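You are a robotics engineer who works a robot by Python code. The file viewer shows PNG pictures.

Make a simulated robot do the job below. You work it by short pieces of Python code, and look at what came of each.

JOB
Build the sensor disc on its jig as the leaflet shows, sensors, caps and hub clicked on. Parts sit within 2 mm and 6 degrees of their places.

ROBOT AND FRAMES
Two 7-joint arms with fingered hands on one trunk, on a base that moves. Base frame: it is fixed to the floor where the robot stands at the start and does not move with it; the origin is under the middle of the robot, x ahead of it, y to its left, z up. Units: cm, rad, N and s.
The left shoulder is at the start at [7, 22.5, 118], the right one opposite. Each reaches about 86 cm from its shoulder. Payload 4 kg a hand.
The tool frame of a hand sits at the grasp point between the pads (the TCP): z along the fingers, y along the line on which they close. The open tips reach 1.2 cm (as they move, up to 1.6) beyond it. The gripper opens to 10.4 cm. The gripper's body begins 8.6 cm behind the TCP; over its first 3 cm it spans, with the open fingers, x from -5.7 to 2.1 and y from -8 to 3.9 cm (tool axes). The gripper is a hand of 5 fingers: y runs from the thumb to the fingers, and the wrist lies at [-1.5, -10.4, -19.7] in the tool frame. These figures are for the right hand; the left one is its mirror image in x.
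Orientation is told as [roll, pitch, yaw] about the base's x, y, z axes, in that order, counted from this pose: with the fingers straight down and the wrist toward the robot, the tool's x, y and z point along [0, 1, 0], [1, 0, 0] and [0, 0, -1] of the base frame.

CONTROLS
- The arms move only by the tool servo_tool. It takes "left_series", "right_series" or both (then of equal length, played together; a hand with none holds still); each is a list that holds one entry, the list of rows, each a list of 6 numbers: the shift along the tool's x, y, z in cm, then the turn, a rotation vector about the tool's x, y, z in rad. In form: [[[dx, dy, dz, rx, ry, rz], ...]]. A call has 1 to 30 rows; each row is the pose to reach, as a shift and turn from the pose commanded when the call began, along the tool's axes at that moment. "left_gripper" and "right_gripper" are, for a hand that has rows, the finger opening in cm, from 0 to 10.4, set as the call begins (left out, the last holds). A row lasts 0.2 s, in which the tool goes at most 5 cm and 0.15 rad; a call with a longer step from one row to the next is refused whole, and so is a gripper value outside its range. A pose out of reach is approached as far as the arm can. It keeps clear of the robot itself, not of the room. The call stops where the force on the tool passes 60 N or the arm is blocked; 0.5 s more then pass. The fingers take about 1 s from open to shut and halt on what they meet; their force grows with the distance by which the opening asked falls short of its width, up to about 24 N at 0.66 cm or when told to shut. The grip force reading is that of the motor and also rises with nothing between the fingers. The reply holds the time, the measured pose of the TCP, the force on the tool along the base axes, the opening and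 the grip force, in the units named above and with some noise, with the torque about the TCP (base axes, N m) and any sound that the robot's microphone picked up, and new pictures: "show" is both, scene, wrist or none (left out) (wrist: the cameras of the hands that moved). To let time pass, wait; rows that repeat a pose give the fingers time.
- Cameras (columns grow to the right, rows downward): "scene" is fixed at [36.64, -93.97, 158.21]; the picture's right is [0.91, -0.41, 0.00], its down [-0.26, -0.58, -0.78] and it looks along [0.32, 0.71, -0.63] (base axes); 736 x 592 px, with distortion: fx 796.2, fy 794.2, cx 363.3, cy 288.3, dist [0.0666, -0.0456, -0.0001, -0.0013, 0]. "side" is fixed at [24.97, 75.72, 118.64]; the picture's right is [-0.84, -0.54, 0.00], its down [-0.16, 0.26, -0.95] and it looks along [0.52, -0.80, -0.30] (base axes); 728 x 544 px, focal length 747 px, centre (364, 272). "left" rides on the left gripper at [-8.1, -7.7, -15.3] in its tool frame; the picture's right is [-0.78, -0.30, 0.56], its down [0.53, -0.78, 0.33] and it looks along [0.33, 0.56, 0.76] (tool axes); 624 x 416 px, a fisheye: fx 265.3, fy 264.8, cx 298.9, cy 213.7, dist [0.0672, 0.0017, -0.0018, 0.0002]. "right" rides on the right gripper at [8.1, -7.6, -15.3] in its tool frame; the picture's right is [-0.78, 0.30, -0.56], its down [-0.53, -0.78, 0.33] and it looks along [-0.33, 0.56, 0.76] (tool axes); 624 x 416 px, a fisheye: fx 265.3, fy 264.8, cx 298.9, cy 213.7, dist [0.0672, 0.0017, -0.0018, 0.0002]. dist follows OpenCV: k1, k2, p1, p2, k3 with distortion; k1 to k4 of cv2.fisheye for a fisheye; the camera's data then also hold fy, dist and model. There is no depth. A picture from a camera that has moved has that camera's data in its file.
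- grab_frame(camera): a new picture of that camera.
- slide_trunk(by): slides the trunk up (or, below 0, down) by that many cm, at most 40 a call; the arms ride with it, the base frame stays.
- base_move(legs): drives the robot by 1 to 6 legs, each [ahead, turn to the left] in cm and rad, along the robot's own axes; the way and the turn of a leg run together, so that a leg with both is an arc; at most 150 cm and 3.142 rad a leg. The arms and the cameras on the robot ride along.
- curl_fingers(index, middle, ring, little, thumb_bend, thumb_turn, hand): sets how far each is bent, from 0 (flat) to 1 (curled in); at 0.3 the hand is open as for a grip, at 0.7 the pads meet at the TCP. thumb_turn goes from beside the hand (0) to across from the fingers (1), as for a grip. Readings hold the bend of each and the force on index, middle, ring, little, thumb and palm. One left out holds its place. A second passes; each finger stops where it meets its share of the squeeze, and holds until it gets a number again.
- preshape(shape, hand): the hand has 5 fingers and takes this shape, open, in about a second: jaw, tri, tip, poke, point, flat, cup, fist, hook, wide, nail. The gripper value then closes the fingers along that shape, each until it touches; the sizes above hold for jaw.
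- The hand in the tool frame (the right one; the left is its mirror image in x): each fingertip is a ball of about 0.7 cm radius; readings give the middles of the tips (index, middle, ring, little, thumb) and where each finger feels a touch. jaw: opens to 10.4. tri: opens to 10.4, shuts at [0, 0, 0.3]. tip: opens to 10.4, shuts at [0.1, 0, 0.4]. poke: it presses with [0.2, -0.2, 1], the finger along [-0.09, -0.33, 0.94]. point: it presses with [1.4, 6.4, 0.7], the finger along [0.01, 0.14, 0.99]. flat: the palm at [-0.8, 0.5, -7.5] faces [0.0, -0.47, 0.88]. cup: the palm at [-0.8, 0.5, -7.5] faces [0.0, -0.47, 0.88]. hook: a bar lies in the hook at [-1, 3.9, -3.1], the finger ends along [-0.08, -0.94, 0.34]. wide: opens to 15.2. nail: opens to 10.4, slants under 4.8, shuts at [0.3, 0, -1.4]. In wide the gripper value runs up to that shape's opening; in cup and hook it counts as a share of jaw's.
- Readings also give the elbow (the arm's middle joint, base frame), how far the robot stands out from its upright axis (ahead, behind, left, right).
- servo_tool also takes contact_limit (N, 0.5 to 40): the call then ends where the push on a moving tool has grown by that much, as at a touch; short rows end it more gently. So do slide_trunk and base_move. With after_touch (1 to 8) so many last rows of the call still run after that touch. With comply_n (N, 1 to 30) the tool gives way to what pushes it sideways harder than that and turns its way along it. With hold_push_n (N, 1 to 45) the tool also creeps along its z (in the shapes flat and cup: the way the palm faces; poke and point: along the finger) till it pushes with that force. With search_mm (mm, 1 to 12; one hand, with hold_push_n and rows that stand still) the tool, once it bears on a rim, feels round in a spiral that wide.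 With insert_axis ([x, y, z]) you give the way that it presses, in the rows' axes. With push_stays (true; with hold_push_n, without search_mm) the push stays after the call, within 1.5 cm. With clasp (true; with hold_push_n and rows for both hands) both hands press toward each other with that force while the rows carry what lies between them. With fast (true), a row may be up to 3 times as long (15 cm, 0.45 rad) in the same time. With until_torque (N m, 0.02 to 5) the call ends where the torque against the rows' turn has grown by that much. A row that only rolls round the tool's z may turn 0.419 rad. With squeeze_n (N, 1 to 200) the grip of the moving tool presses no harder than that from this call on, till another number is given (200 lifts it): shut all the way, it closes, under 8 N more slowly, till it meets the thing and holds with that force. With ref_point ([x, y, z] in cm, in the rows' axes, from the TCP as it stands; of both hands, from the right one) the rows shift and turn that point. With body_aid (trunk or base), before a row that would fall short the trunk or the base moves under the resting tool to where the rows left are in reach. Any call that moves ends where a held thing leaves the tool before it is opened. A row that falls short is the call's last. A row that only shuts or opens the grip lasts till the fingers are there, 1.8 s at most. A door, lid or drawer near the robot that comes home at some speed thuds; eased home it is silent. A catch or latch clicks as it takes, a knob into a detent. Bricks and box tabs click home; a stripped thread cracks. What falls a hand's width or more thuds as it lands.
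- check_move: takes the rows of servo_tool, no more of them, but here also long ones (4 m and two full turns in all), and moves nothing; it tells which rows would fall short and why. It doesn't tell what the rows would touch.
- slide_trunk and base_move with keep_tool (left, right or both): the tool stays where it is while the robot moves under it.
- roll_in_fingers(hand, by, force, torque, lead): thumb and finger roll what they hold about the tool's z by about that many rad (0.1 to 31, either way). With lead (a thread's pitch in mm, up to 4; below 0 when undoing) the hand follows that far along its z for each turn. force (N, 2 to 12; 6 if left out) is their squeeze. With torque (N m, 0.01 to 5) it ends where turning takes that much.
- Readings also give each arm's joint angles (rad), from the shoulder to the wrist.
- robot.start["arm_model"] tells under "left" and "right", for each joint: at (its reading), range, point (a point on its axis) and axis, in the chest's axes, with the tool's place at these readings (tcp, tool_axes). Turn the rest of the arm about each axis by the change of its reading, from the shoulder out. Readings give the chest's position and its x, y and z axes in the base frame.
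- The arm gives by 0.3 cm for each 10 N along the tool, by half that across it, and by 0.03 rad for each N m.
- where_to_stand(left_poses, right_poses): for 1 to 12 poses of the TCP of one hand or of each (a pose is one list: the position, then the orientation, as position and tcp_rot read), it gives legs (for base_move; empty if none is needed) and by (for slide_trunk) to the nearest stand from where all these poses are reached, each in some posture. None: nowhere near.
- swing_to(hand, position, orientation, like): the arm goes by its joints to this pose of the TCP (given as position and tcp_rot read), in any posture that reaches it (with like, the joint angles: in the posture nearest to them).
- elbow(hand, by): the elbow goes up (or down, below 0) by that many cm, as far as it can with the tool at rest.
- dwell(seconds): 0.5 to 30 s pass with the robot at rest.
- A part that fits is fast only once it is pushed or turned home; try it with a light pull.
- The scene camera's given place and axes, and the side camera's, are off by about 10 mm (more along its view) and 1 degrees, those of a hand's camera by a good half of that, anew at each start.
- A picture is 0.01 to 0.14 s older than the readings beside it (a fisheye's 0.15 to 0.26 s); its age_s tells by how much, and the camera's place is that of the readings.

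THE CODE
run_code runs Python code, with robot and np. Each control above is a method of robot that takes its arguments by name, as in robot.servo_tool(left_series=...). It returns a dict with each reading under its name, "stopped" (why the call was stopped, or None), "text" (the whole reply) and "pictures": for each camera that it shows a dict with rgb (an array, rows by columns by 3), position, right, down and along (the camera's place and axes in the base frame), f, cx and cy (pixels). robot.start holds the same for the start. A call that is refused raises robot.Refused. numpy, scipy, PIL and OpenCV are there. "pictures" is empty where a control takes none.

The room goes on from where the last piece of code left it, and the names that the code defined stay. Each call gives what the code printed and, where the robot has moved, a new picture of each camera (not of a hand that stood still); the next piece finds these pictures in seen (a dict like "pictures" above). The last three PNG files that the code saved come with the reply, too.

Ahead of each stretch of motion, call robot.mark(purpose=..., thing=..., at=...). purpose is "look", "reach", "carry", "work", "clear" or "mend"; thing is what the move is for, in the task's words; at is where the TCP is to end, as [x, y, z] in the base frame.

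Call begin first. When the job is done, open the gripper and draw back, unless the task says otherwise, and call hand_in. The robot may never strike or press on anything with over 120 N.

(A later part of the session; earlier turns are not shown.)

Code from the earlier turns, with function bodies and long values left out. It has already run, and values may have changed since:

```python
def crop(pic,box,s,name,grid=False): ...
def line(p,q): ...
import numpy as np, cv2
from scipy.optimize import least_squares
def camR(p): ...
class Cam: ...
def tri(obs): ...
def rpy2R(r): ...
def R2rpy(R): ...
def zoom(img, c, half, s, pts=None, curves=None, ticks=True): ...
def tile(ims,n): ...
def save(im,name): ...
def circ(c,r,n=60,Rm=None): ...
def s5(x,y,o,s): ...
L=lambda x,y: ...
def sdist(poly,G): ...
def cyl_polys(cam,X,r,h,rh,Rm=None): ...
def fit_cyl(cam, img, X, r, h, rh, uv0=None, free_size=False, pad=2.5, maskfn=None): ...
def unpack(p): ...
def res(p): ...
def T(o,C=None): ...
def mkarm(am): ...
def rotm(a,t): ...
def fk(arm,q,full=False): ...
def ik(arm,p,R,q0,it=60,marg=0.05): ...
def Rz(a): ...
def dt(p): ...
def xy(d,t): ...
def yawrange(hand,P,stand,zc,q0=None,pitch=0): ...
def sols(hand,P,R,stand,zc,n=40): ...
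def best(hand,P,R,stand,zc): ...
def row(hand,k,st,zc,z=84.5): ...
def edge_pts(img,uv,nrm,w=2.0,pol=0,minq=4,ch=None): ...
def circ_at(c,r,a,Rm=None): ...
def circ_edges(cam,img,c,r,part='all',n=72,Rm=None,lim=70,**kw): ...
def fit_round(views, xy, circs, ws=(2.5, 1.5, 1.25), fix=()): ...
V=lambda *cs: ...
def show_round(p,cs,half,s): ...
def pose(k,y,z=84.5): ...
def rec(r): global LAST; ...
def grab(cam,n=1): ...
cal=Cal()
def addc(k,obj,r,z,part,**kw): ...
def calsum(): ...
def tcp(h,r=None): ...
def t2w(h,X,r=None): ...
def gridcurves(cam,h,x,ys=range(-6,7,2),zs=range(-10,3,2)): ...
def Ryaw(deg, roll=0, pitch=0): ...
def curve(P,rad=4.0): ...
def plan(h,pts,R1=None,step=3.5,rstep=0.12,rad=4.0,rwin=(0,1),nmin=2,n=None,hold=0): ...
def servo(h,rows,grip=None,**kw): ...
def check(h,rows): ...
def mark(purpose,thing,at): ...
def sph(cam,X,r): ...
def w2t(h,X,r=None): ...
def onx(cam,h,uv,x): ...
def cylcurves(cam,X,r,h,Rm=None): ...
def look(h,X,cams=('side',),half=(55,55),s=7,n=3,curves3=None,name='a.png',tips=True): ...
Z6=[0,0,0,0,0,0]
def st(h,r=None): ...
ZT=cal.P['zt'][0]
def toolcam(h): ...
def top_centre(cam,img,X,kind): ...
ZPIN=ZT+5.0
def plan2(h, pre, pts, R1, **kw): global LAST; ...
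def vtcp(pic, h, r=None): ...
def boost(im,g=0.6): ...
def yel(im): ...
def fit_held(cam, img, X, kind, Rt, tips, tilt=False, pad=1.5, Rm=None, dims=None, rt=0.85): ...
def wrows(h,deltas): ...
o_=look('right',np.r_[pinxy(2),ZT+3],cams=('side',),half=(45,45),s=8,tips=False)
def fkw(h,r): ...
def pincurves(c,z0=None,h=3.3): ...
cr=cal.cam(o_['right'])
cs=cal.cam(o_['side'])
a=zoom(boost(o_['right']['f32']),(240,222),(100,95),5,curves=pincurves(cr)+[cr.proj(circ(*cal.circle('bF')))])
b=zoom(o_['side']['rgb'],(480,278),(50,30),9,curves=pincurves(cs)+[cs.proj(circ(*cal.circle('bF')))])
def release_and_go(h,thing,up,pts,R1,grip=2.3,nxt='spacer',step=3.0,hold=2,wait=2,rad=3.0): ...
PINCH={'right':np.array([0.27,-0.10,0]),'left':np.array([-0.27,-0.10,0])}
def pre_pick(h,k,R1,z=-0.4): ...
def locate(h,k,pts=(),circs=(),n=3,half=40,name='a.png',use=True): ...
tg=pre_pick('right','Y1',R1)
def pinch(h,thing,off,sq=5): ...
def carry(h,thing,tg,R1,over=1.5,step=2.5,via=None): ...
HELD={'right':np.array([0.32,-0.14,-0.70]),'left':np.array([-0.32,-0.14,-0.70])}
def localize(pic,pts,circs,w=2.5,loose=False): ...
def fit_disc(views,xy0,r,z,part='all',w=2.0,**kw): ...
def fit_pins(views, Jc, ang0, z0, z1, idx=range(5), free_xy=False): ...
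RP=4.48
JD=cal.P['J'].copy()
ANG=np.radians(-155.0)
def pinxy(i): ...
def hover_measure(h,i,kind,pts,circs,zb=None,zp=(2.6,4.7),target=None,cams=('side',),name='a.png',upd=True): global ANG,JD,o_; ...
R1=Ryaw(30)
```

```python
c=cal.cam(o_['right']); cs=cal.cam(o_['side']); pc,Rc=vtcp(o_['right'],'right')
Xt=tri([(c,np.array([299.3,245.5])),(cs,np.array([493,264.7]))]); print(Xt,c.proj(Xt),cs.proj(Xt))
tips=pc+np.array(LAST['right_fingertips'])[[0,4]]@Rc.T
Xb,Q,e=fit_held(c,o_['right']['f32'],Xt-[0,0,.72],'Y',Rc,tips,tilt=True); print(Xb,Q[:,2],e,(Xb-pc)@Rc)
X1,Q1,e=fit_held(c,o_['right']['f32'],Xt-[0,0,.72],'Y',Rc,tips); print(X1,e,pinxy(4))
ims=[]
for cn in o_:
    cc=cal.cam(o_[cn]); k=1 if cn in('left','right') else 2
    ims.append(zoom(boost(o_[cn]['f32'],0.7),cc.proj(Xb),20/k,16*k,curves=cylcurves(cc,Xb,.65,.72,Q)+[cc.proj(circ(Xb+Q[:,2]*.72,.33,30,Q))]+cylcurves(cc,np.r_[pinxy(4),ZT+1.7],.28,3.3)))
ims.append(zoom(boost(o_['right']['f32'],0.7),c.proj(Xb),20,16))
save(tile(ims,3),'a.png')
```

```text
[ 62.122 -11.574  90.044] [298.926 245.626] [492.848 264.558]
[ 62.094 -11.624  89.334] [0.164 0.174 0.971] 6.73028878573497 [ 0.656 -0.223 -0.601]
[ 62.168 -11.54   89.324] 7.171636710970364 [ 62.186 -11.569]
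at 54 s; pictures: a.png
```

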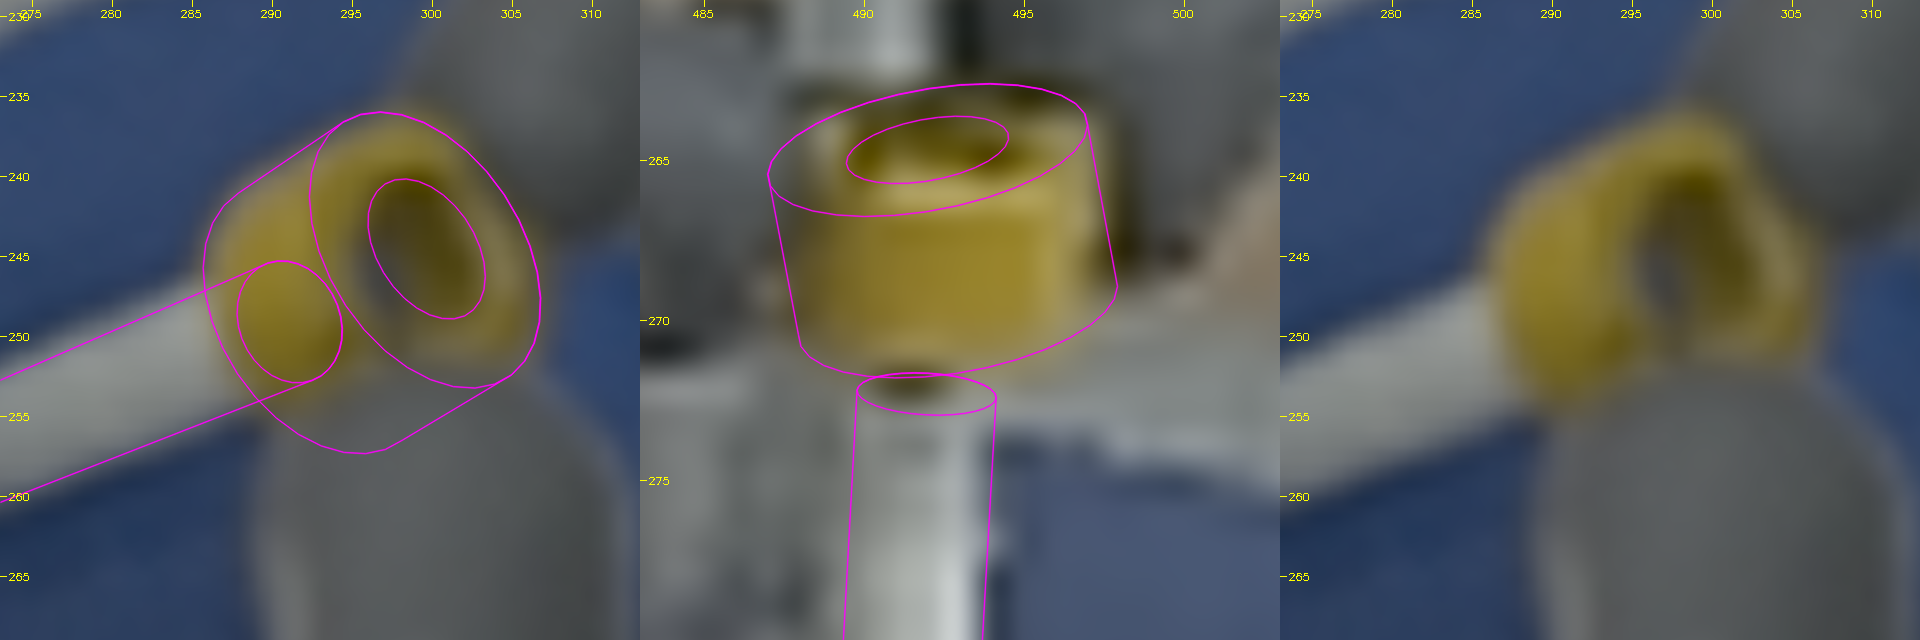

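```python
def thread(h,thing,dx,depth,lim=2.5):
    zs=[z for z in [0,0.15,0.35,0.55,0.8,1.1,1.5,2.0,2.5,3.0] if z<depth-0.15]+[depth]
    mark('carry',thing,tcp(h)[0]+dx-[0,0,depth])
    return servo(h,wrows(h,[np.array(dx)-[0,0,z] for z in zs]),contact_limit=lim)
r=thread('right','spacer',np.array([0.08,0.02,0]),2.2)
o_=look('right',np.r_[pinxy(4),ZT+3.5],cams=('side',),half=(45,45),s=8,tips=False,n=1)
```

```text
right t=55.9 stop: None p [ 62.9  -11.62  86.52] rp [-0.001 -0.006] yaw 30.22 F [-0.2, 0.8, 0.2] mF None open 0.68 gf 3.1 ff [2.1, 0.1, 0.0, 0.0, 2.3, 0.0] tips [ 0.27  0.8  -1.39] [ 0.32 -1.32 -1.49] q [ 1.03  0.25 -1.58  1.7   0.61 -0.98  0.74]
   >> ['right_touch: [[0.56, 0.41, -1.4], -, -, -, [0.51, -0.73, -1.49]]']
at 56 s; pictures: scene, right, side, a.png
```

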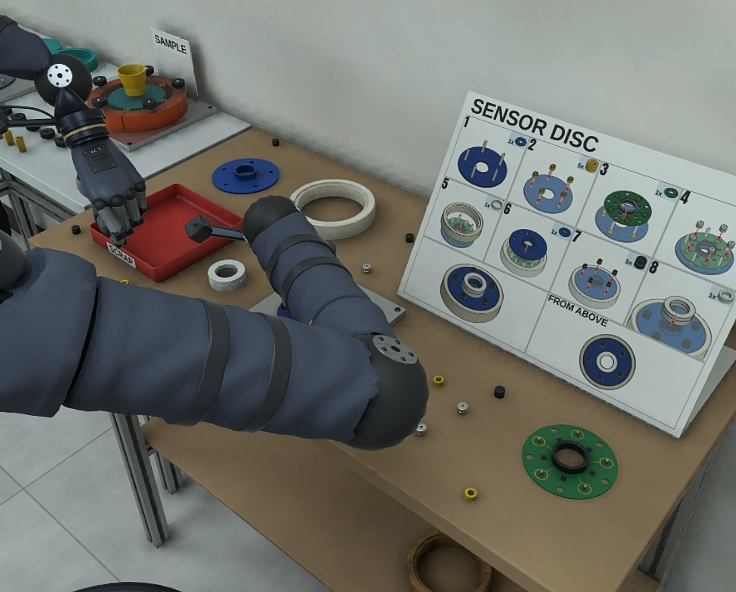

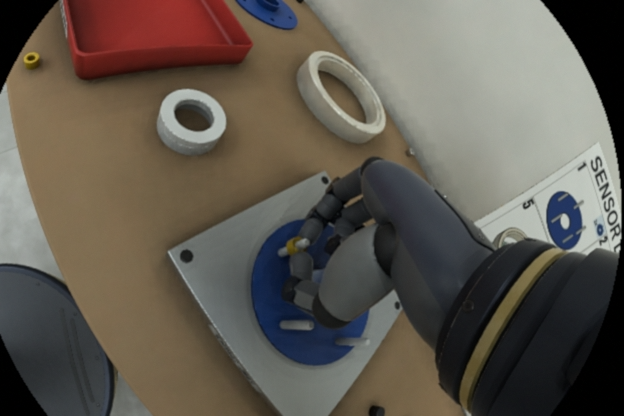

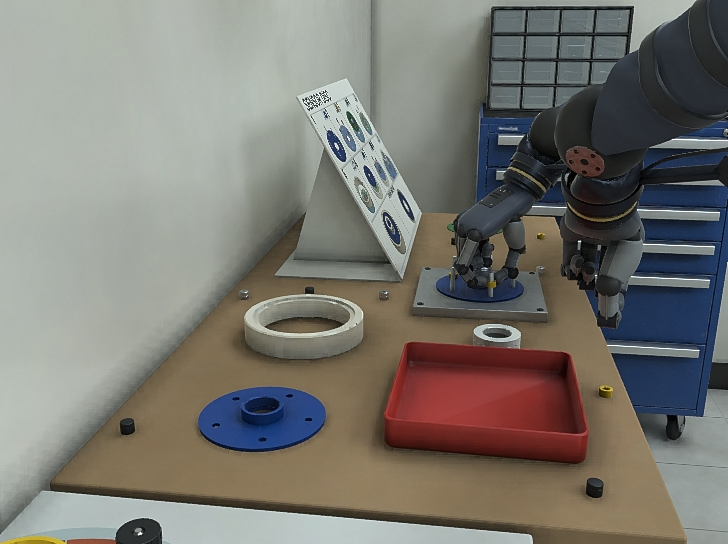

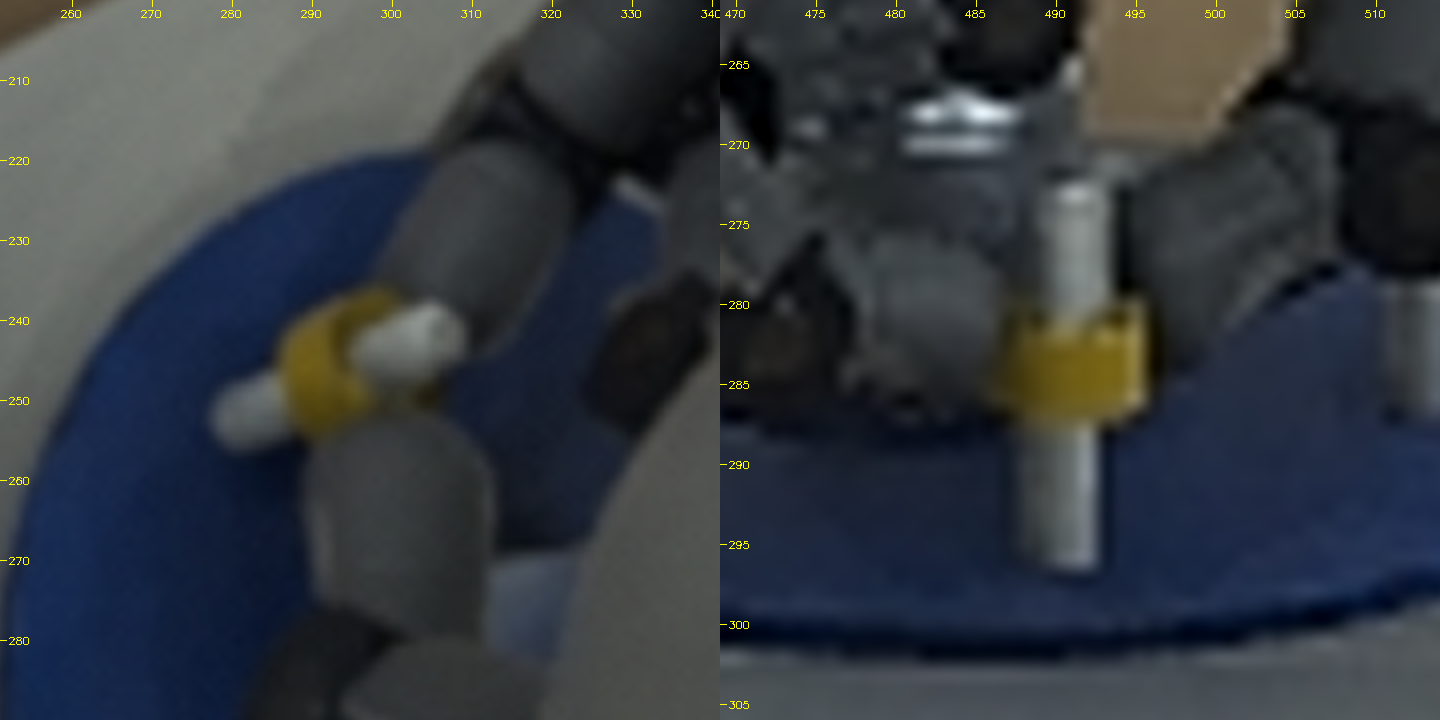

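```python
PINCH['right']=np.array([0.12,-0.10,0])
R1=Ryaw(0); tg=pre_pick('right','Y2',R1)
p0=tcp('right')[0]
release_and_go('right','spacer',3.2,[np.r_[tg[:2],p0[2]+3.6],tg],R1)
off=locate('right','Y2',['K1','K2','C1','S1'],[])
```

```text
right t=57.9 stop: None p [ 62.8  -11.59  89.61] rp [-0.005 -0.005] yaw 30.22 F [-0.2, 0.4, -1.1] mF None open 2.27 gf 0.0 ff [0.0, 0.0, 0.1, 0.0, 0.0, 0.0] tips [ 0.2   1.91 -1.25] [ 0.22 -1.96 -1.47] q [ 1.08  0.26 -1.56  1.76  0.66 -1.04  0.75]
right t=61.0 stop: None p [ 74.23 -32.68  83.46] rp [0.    0.006] yaw -0.26 F [0.0, 0.2, 0.6] mF [0.23, 0.26, -0.31] open 2.27 gf 0.0 ff [0.0, 0.0, 0.0, 0.0, 0.0, 0.1] tips [ 0.2   1.91 -1.25] [ 0.22 -1.96 -1.47] q [ 0.97  0.67 -1.47  1.7   0.55 -0.92  0.95]
14 right [ 0.    -0.    -0.002  0.028  0.093 -0.009] K1(0.2,-0.0) K2(-0.0,-0.1) C1(-0.0,-0.5) S1(-0.2,-0.8) Y2(-0.0,0.4) 
Y2 in tool [ 0.048  0.052 -0.886] fit 4.0
at 61 s; pictures: scene, right, side, a.png
```

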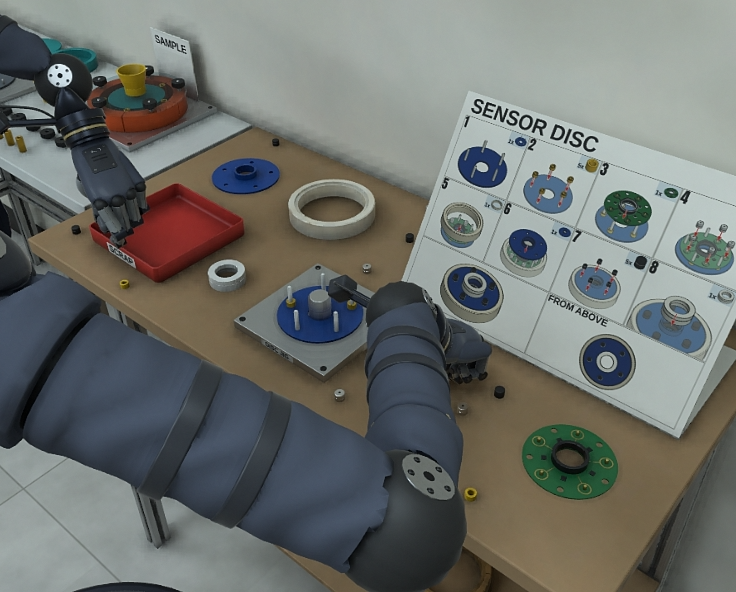

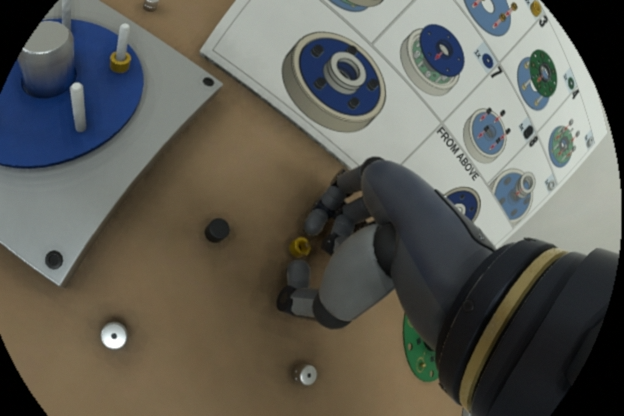

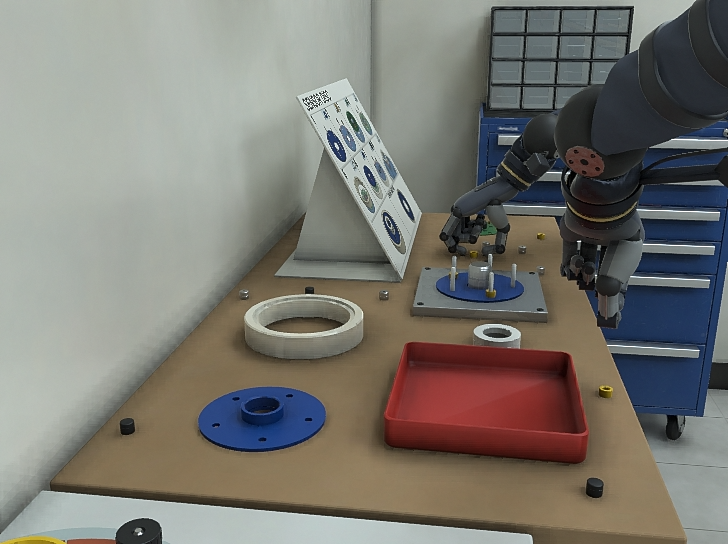

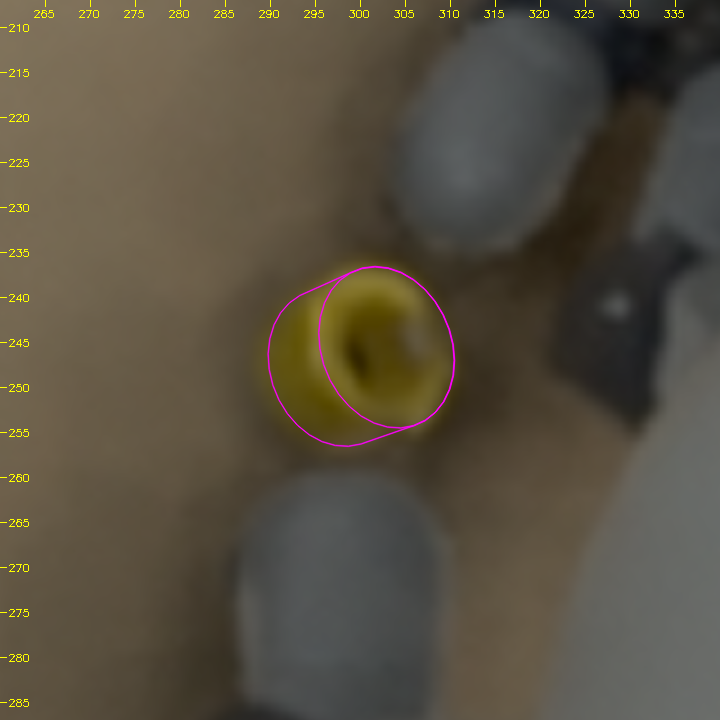

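```python
src=open('lib7.py').read().replace("lo=np.floor(al.min(0)-5).astype(int); hi=np.ceil(al.max(0)+5)","lo=np.floor(al.min(0)-9).astype(int); hi=np.ceil(al.max(0)+9)").replace("for d in [(0,0),(.08,0),(-.08,0),(0,.08),(0,-.08)]:","for d in [(0,0)]+[(pad*.05*np.cos(a),pad*.05*np.sin(a)) for a in np.arange(6)*np.pi/3]:").replace("pad=1.5,","pad=3.5,")
open('lib7.py','w').write(src); exec(src)
pinch('right','spacer',np.array([0.09,0.02]))
R1=Ryaw(0); carry('right','spacer',np.r_[pinxy(1),ZPIN+0.45]-R1@HELD['right'],R1)
dx,Xb=hover_measure('right',1,'Y',['K0','K1','K3','S4'],['hT','hI','rT'],zp=(3.0,4.7))
```

```text
right t=62.7 stop: None p [ 74.39 -32.7   83.32] rp [0.    0.003] yaw -0.20 F [0.1, -0.2, 3.8] mF [0.41, -0.08, 2.13] open 2.36 gf 0.0 ff [3.1, 0.0, 0.0, 0.0, 0.4, 0.0] tips [ 0.17  1.88 -1.35] [ 0.22 -1.96 -1.47] q [ 0.96  0.66 -1.47  1.69  0.54 -0.91  0.95]
   >> ['right_touch: [[0.66, 1.56, -0.69], -, -, -, [0.26, -1.91, -0.66]]']
right t=63.6 stop: None p [ 74.39 -32.56  83.34] rp [0.    0.003] yaw -0.20 F [0.7, 0.9, 4.2] mF [0.81, 0.3, 3.06] open 1.04 gf 4.9 ff [5.3, 0.0, 0.0, 0.0, 1.4, 0.0] tips [ 0.28  1.21 -1.41] [ 0.26 -1.39 -1.5 ] q [ 0.96  0.66 -1.47  1.69  0.54 -0.91  0.95]
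   >> ['right_touch: [[0.52, 1.05, -0.96], -, -, -, [0.34, -0.86, -1.53]]']
right t=66.7 stop: None p [ 65.95 -19.55  88.47] rp [ 0.001 -0.002] yaw -0.26 F [-0.1, -0.2, -0.3] mF [-0.04, 0.13, 0.2] open 0.98 gf 3.1 ff [2.1, 0.0, 0.1, 0.1, 2.0, 0.0] tips [ 0.28  1.21 -1.41] [ 0.2  -1.32 -1.42] q [ 0.99  0.38 -1.5   1.86  0.42 -1.31  1.2 ]
   >> ['right_touch: [[0.51, 0.69, -1.37], -, -, -, [0.53, -0.69, -1.5]]']
15 right [-0.002  0.    -0.     0.159  0.049 -0.028] K0(0.3,-0.6) K1(0.1,-0.9) K3(-0.1,0.0) S4(-0.0,-0.1) hT:0.06 hI:0.12 rT:0.31
disc [-0.02   0.024] ang -154.85 0.33
held in tool [ 0.335 -0.242 -0.7  ] fit 7.3 bottom above table 5.17 move [-0.002  0.051]
at 67 s; pictures: scene, right, side, a.png
```

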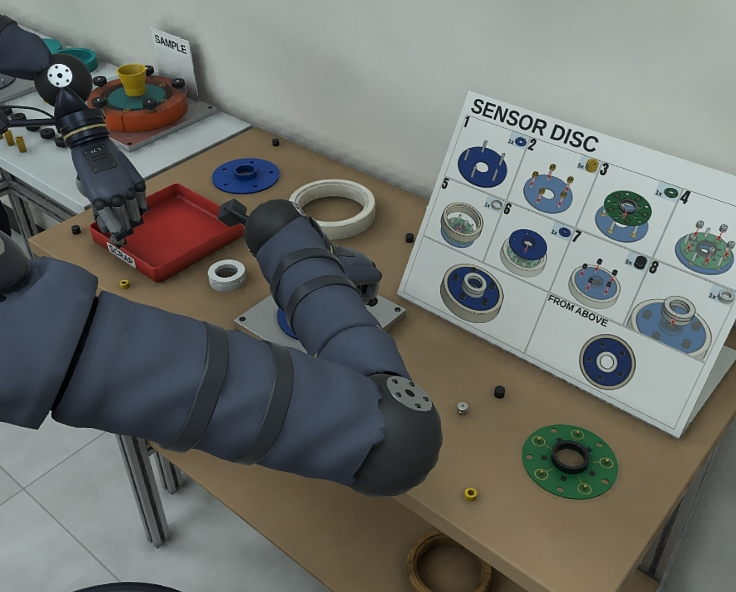

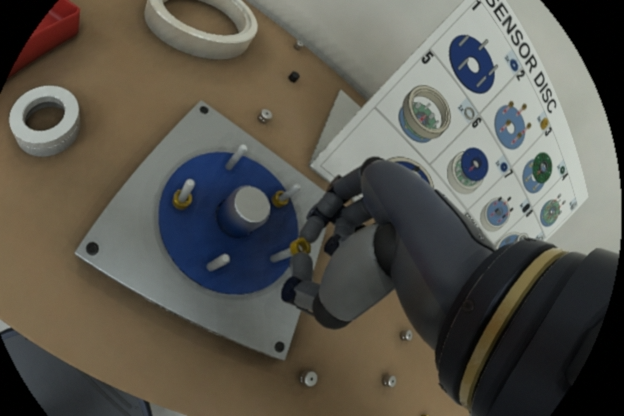

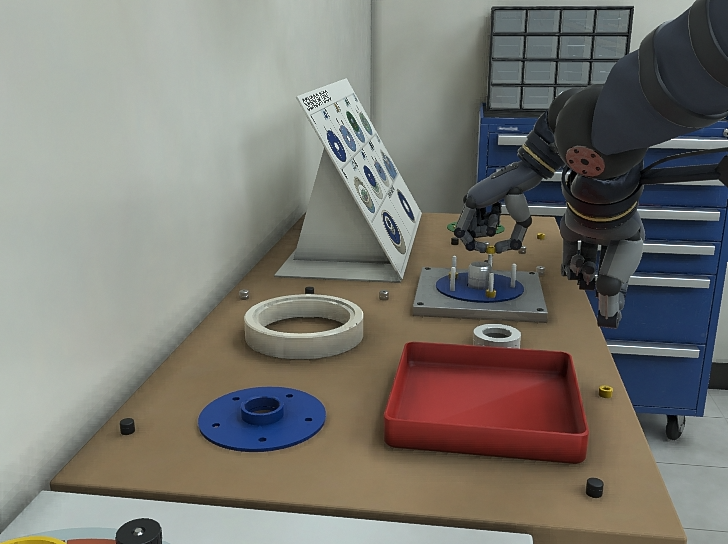

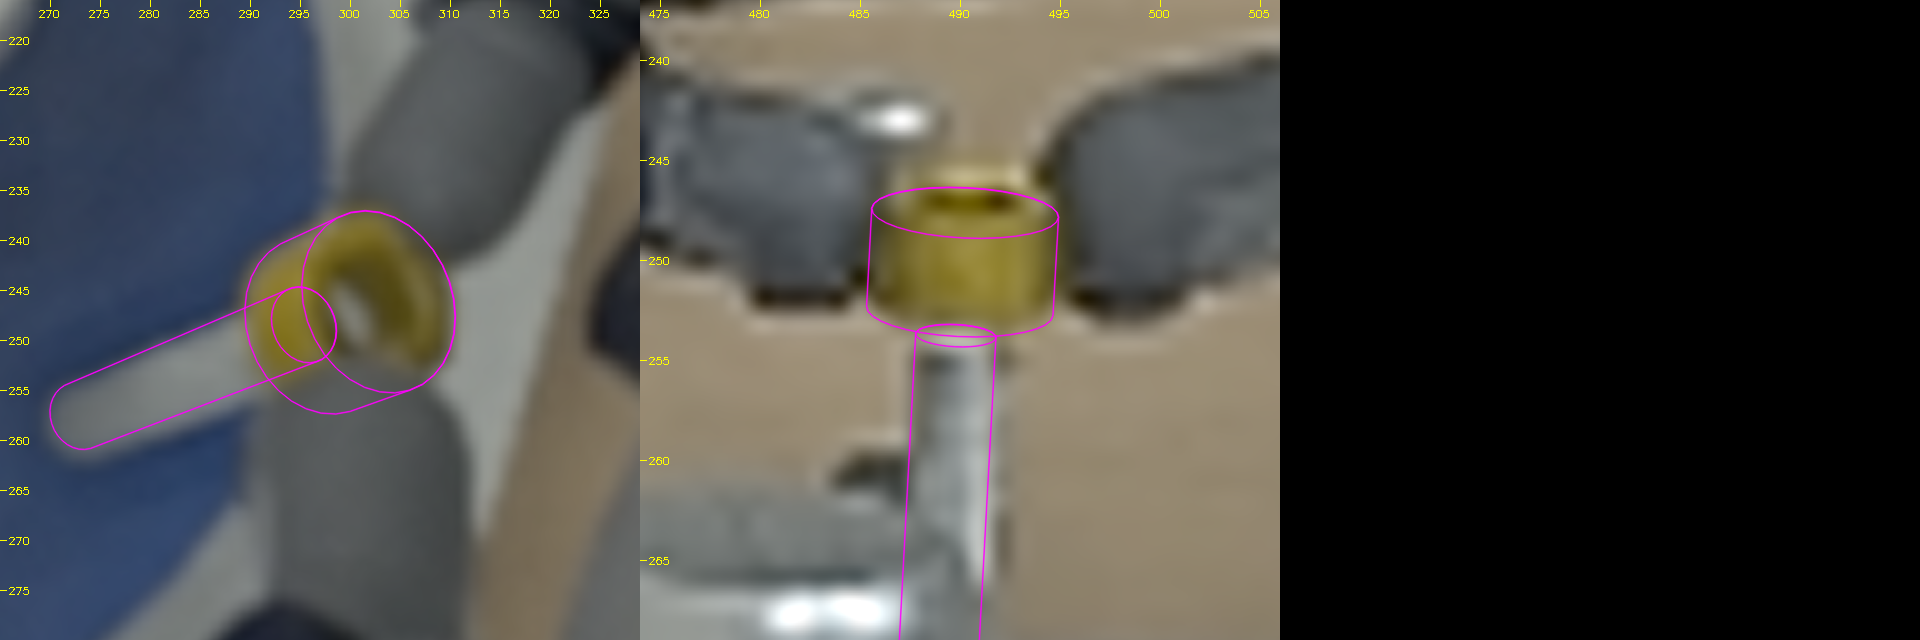

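```python
r=thread('right','spacer',np.array([0.0,0.0,0]),2.5)
if r['stopped'] is None:
    o_=look('right',np.r_[pinxy(1),ZT+3.5],cams=('side',),half=(45,45),s=8,tips=False,n=1,name='b.png')
    R1=Ryaw(60); tg=pre_pick('right','Y4',R1); p0=tcp('right')[0]
    release_and_go('right','spacer',3.5,[np.r_[tg[:2],p0[2]+4],tg],R1,step=3.8,rad=5)
    off=locate('right','Y4',['S2','S3'],['gF','gN'])
```

```text
right t=68.9 stop: None p [ 66.26 -19.37  85.98] rp [ 0.001 -0.002] yaw -0.26 F [-1.6, 0.2, -0.3] mF None open 0.94 gf 2.5 ff [1.9, 0.0, 0.0, 0.1, 2.0, 0.0] tips [ 0.28  1.21 -1.41] [ 0.2  -1.32 -1.42] q [ 0.95  0.38 -1.52  1.81  0.38 -1.26  1.2 ]
   >> ['right_touch: [[0.45, 0.61, -1.35], -, -, -, [0.53, -0.71, -1.53]]']
right t=71.0 stop: None p [ 66.05 -19.63  89.56] rp [ 0.001 -0.002] yaw -0.26 F [0.1, 0.3, 0.1] mF None open 2.32 gf 0.1 ff [0.1, 0.1, 0.1, 0.0, 0.1, 0.0] tips [ 0.2   1.9  -1.43] [ 0.27 -1.95 -1.51] q [ 1.01  0.38 -1.49  1.88  0.44 -1.33  1.2 ]
right t=74.3 stop: None p [ 68.96 -48.94  83.57] rp [ 0.004 -0.003] yaw 60.36 F [0.5, 0.8, 0.9] mF [0.27, 0.13, 0.11] open 2.32 gf 0.1 ff [0.0, 0.0, 0.0, 0.1, 0.0, 0.1] tips [ 0.2   1.9  -1.43] [ 0.27 -1.95 -1.51] q [ 1.05  1.04 -1.55  1.51  2.01 -0.81 -1.28]
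16 right [ 0.     0.    -0.002 -0.067 -0.048 -0.027] S2(-0.1,-0.9) S3(1.0,-3.8) Y4(-0.7,-0.1) gF:0.20 gN:0.17
Y4 in tool [-0.173 -0.035 -0.796] fit 5.3
at 74 s; pictures: scene, right, side, b.png, a.png
```

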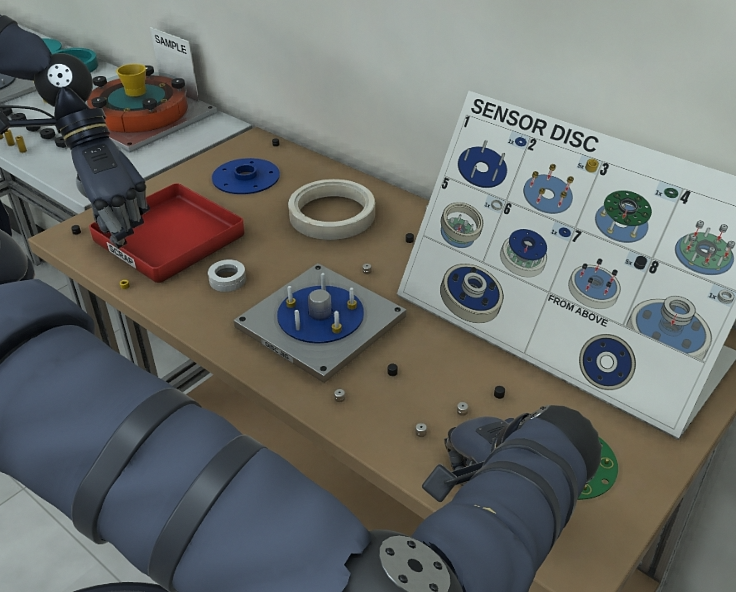

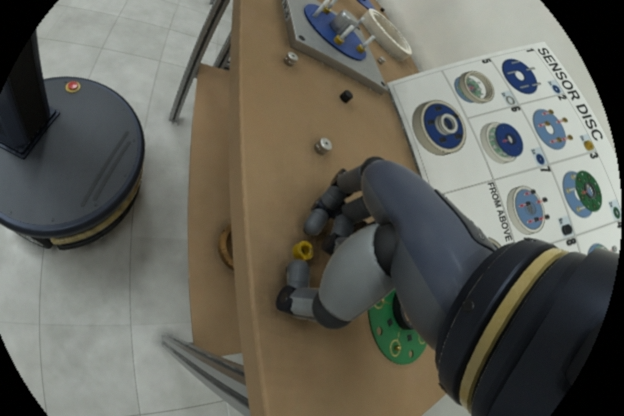

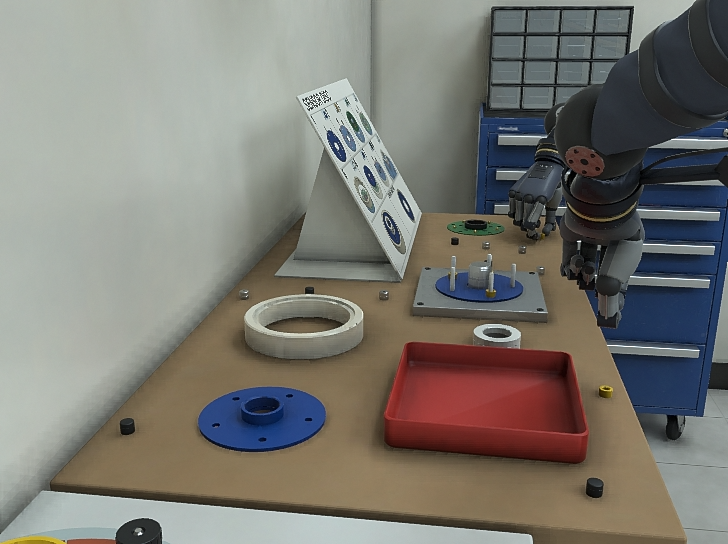

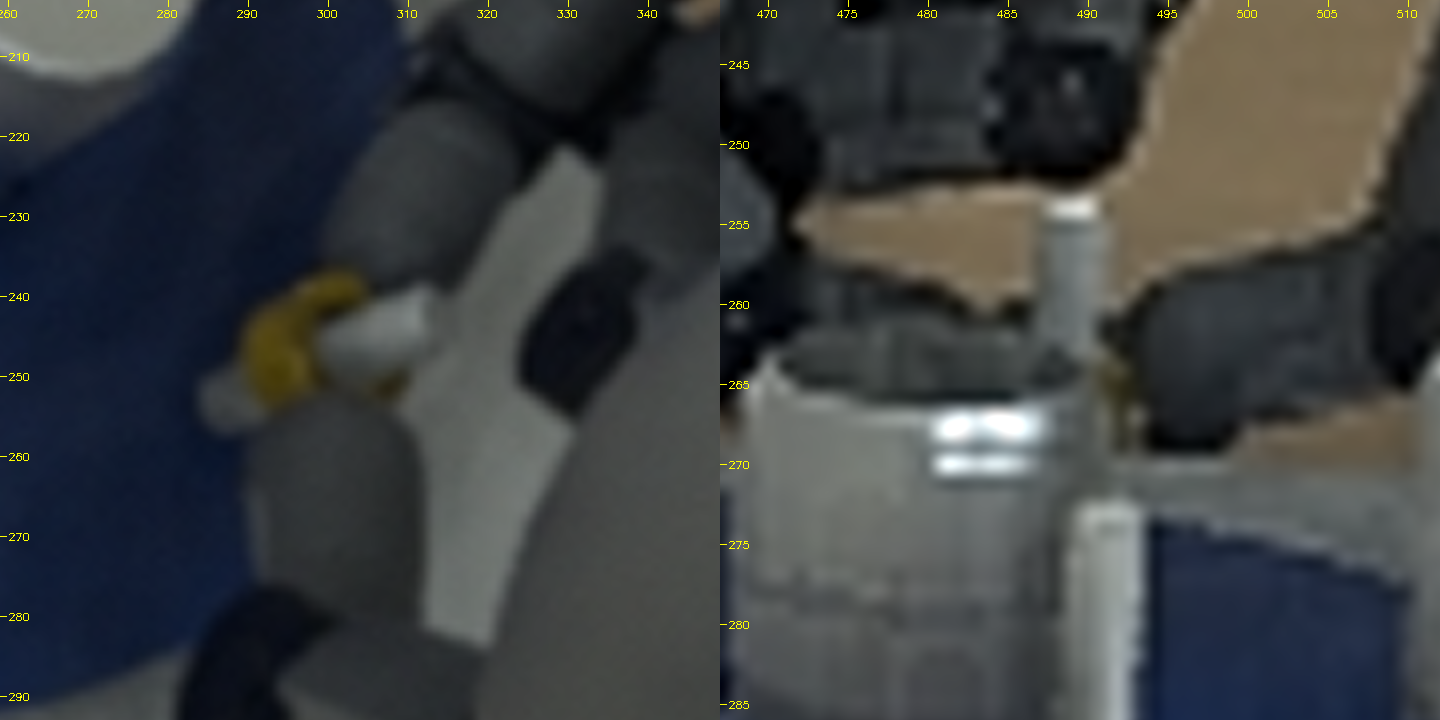

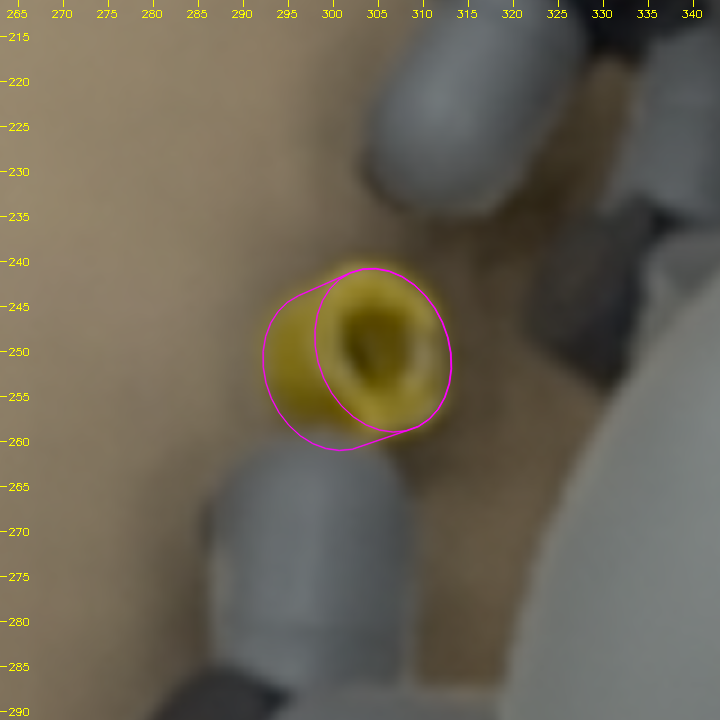

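```python
cal.views[-1]['pts'].pop('S3')
pinch('right','spacer',np.array([-0.12,-0.12]))
R1=Ryaw(60); carry('right','spacer',np.r_[pinxy(0),ZPIN+0.5]-R1@HELD['right'],R1,step=3.2,over=2)
dx,Xb=hover_measure('right',0,'Y',['K0','K1','Y5'],['hT','hI','rT'],zp=(3.0,4.7))
```

```text
right t=76.0 stop: None p [ 69.44 -49.02  83.36] rp [ 0.002 -0.005] yaw 60.36 F [0.1, -0.4, 3.2] mF [-0.35, -0.18, 2.39] open 2.29 gf 0.0 ff [3.1, 0.1, 0.0, 0.0, 0.3, 0.0] tips [ 0.33  1.8  -1.37] [ 0.23 -1.91 -1.48] q [ 1.05  1.02 -1.55  1.49  2.02 -0.81 -1.29]
   >> ['right_touch: [[0.6, 1.41, -0.67], -, -, -, [0.16, -1.92, -0.72]]']
right t=76.9 stop: None p [ 69.44 -48.97  83.39] rp [ 0.002 -0.005] yaw 60.36 F [0.3, 0.9, 3.9] mF [0.05, 0.96, 4.02] open 1.08 gf 4.2 ff [4.7, 0.1, 0.0, 0.0, 1.8, 0.0] tips [ 0.33  1.1  -1.4 ] [ 0.34 -1.42 -1.52] q [ 1.05  1.02 -1.55  1.49  2.02 -0.81 -1.29]
   >> ['right_touch: [[0.49, 1.18, -0.89], -, -, -, [0.25, -0.87, -1.26]]']
right t=81.1 stop: None p [ 61.46 -16.59  88.3 ] rp [-0.002  0.004] yaw 59.90 F [0.4, -0.4, -0.5] mF [0.27, 0.05, -0.04] open 0.75 gf 4.6 ff [3.7, 0.0, 0.0, 0.0, 4.0, 0.1] tips [ 0.45  0.96 -1.43] [ 0.33 -1.23 -1.48] q [ 1.21  0.41 -1.69  1.74  1.19 -0.74  0.  ]
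   >> ['right_touch: [[0.42, 0.5, -1.3], -, -, -, [0.47, -0.68, -1.42]]']
17 right [0.    0.001 0.    0.005 0.029 0.047] K0(-0.0,-0.1) K1(0.1,0.0) Y5(-0.0,0.0) hT:0.08 hI:0.13 rT:0.14
disc [-0.004 -0.009] ang -144.16 0.02
held in tool [ 0.535 -0.22  -0.7  ] fit 5.0 bottom above table 5.07 move [ 0.642 -0.699]
at 81 s; pictures: scene, right, side, a.png
```

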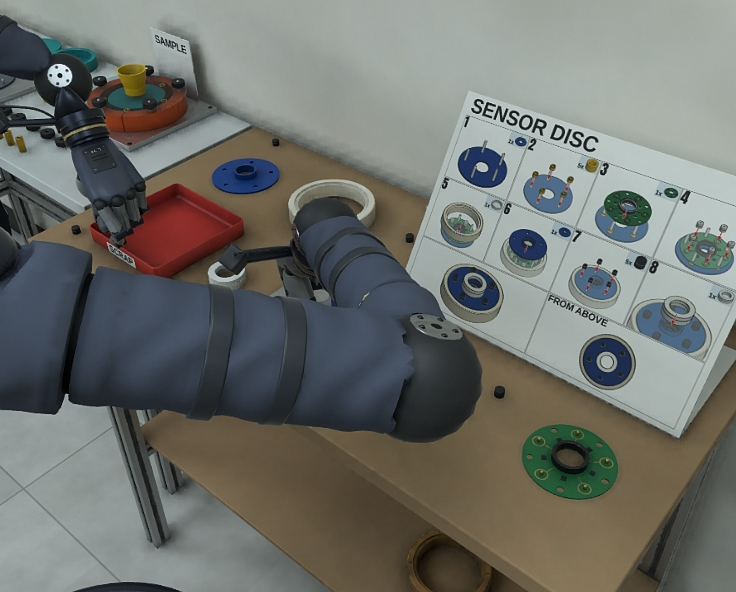

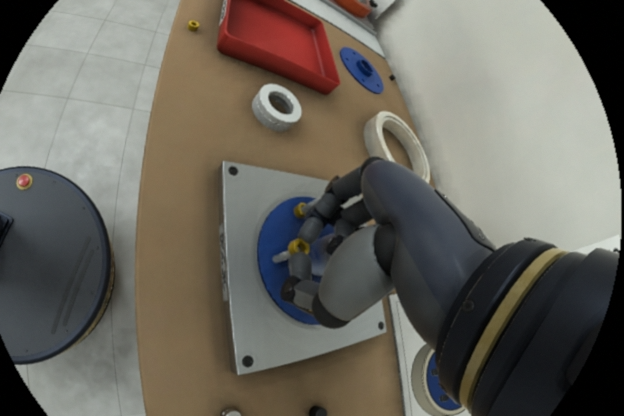

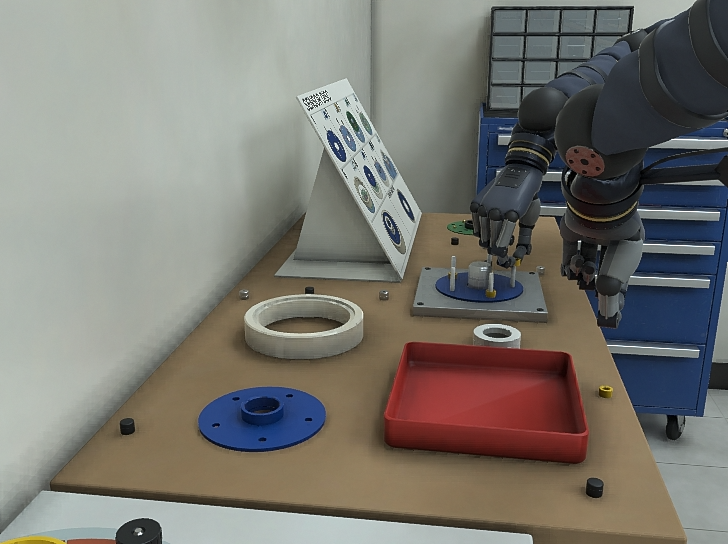

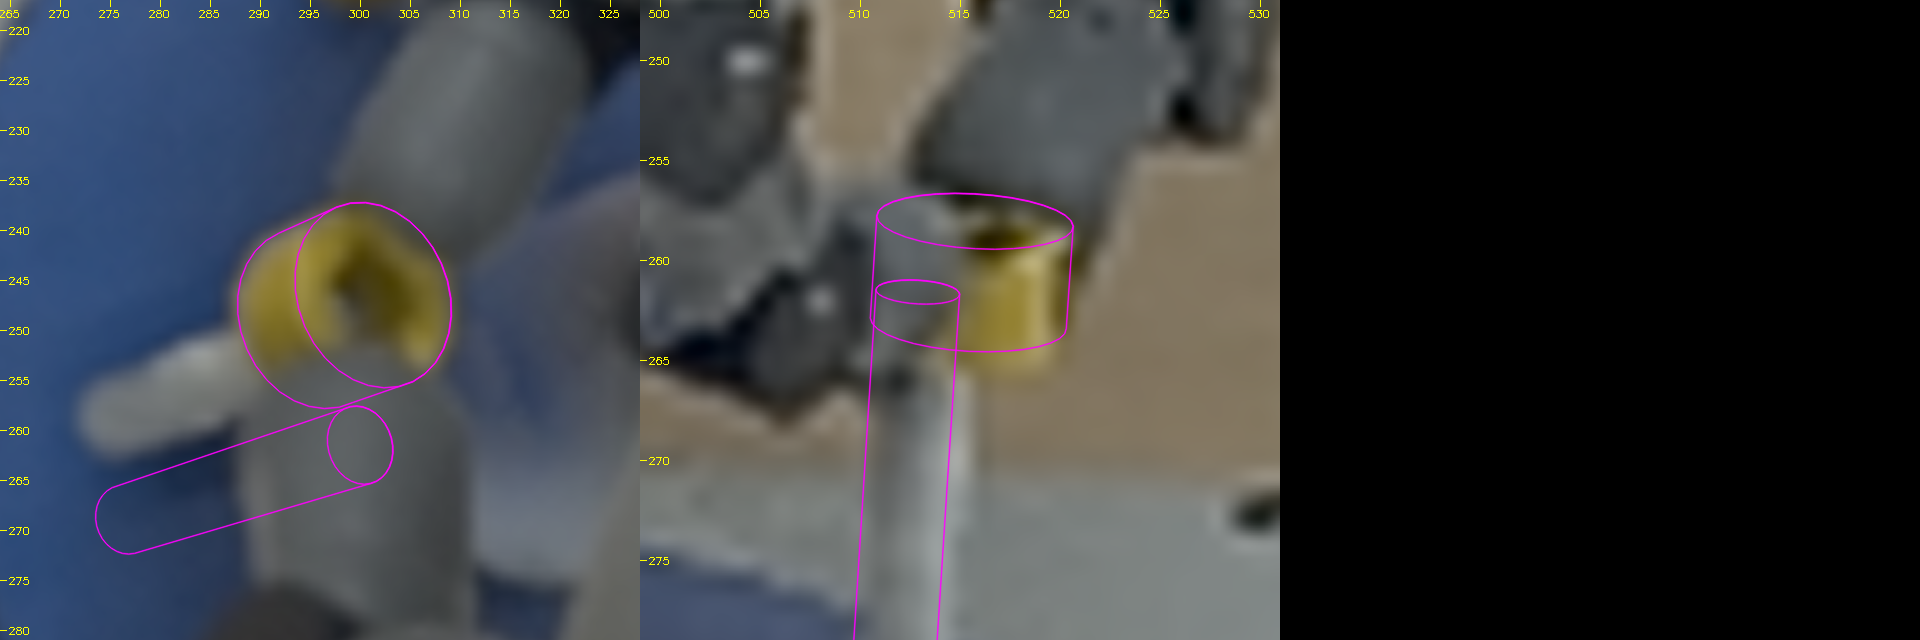

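```python
c=cal.cam(o_['right']); cs=cal.cam(o_['side']); pc,Rc=vtcp(o_['right'],'right')
q,e=fit_pins([(c,o_['right']['f32'])],JD,np.radians(-154.5),ZT+1.9,ZT+3.6,idx=[0]); print(np.degrees(q[0]),e)
q2,e=fit_pins([(cs,o_['side']['f32'])],JD,np.radians(-154.5),ZT+2.8,ZT+4.5,idx=[0,3,4],free_xy=True); print(np.degrees(q2[0]),q2[1:],e)
ANG=q[0]
Xt=tri([(c,np.array([301.3,246.5])),(cs,np.array([515.6,259.0]))]); print(Xt,Xt[2]-.72-ZT,c.proj(Xt),cs.proj(Xt),pinxy(0),pinxy(0)-Xt[:2])
Xb=Xt-[0,0,.72]; ims=[]
for cn in o_:
    cc=cal.cam(o_[cn]); k=1 if cn in('left','right') else 2
    ims.append(zoom(boost(o_[cn]['f32'],0.7),cc.proj(Xb),32/k,10*k,curves=cylcurves(cc,Xb,.65,.72)+cylcurves(cc,np.r_[pinxy(0),ZT+1.7],.28,3.3)))
save(tile(ims,3),'a.png')
```

```text
-154.5554686251119 0.02587322617406288
-154.5872830579372 [0.031 0.068] 0.14445757894568573
[ 60.932 -16.693  89.654] 4.95798402776532 [300.851 246.459] [515.417 258.858] [ 61.138 -16.728] [ 0.206 -0.034]
at 81 s; pictures: a.png
```

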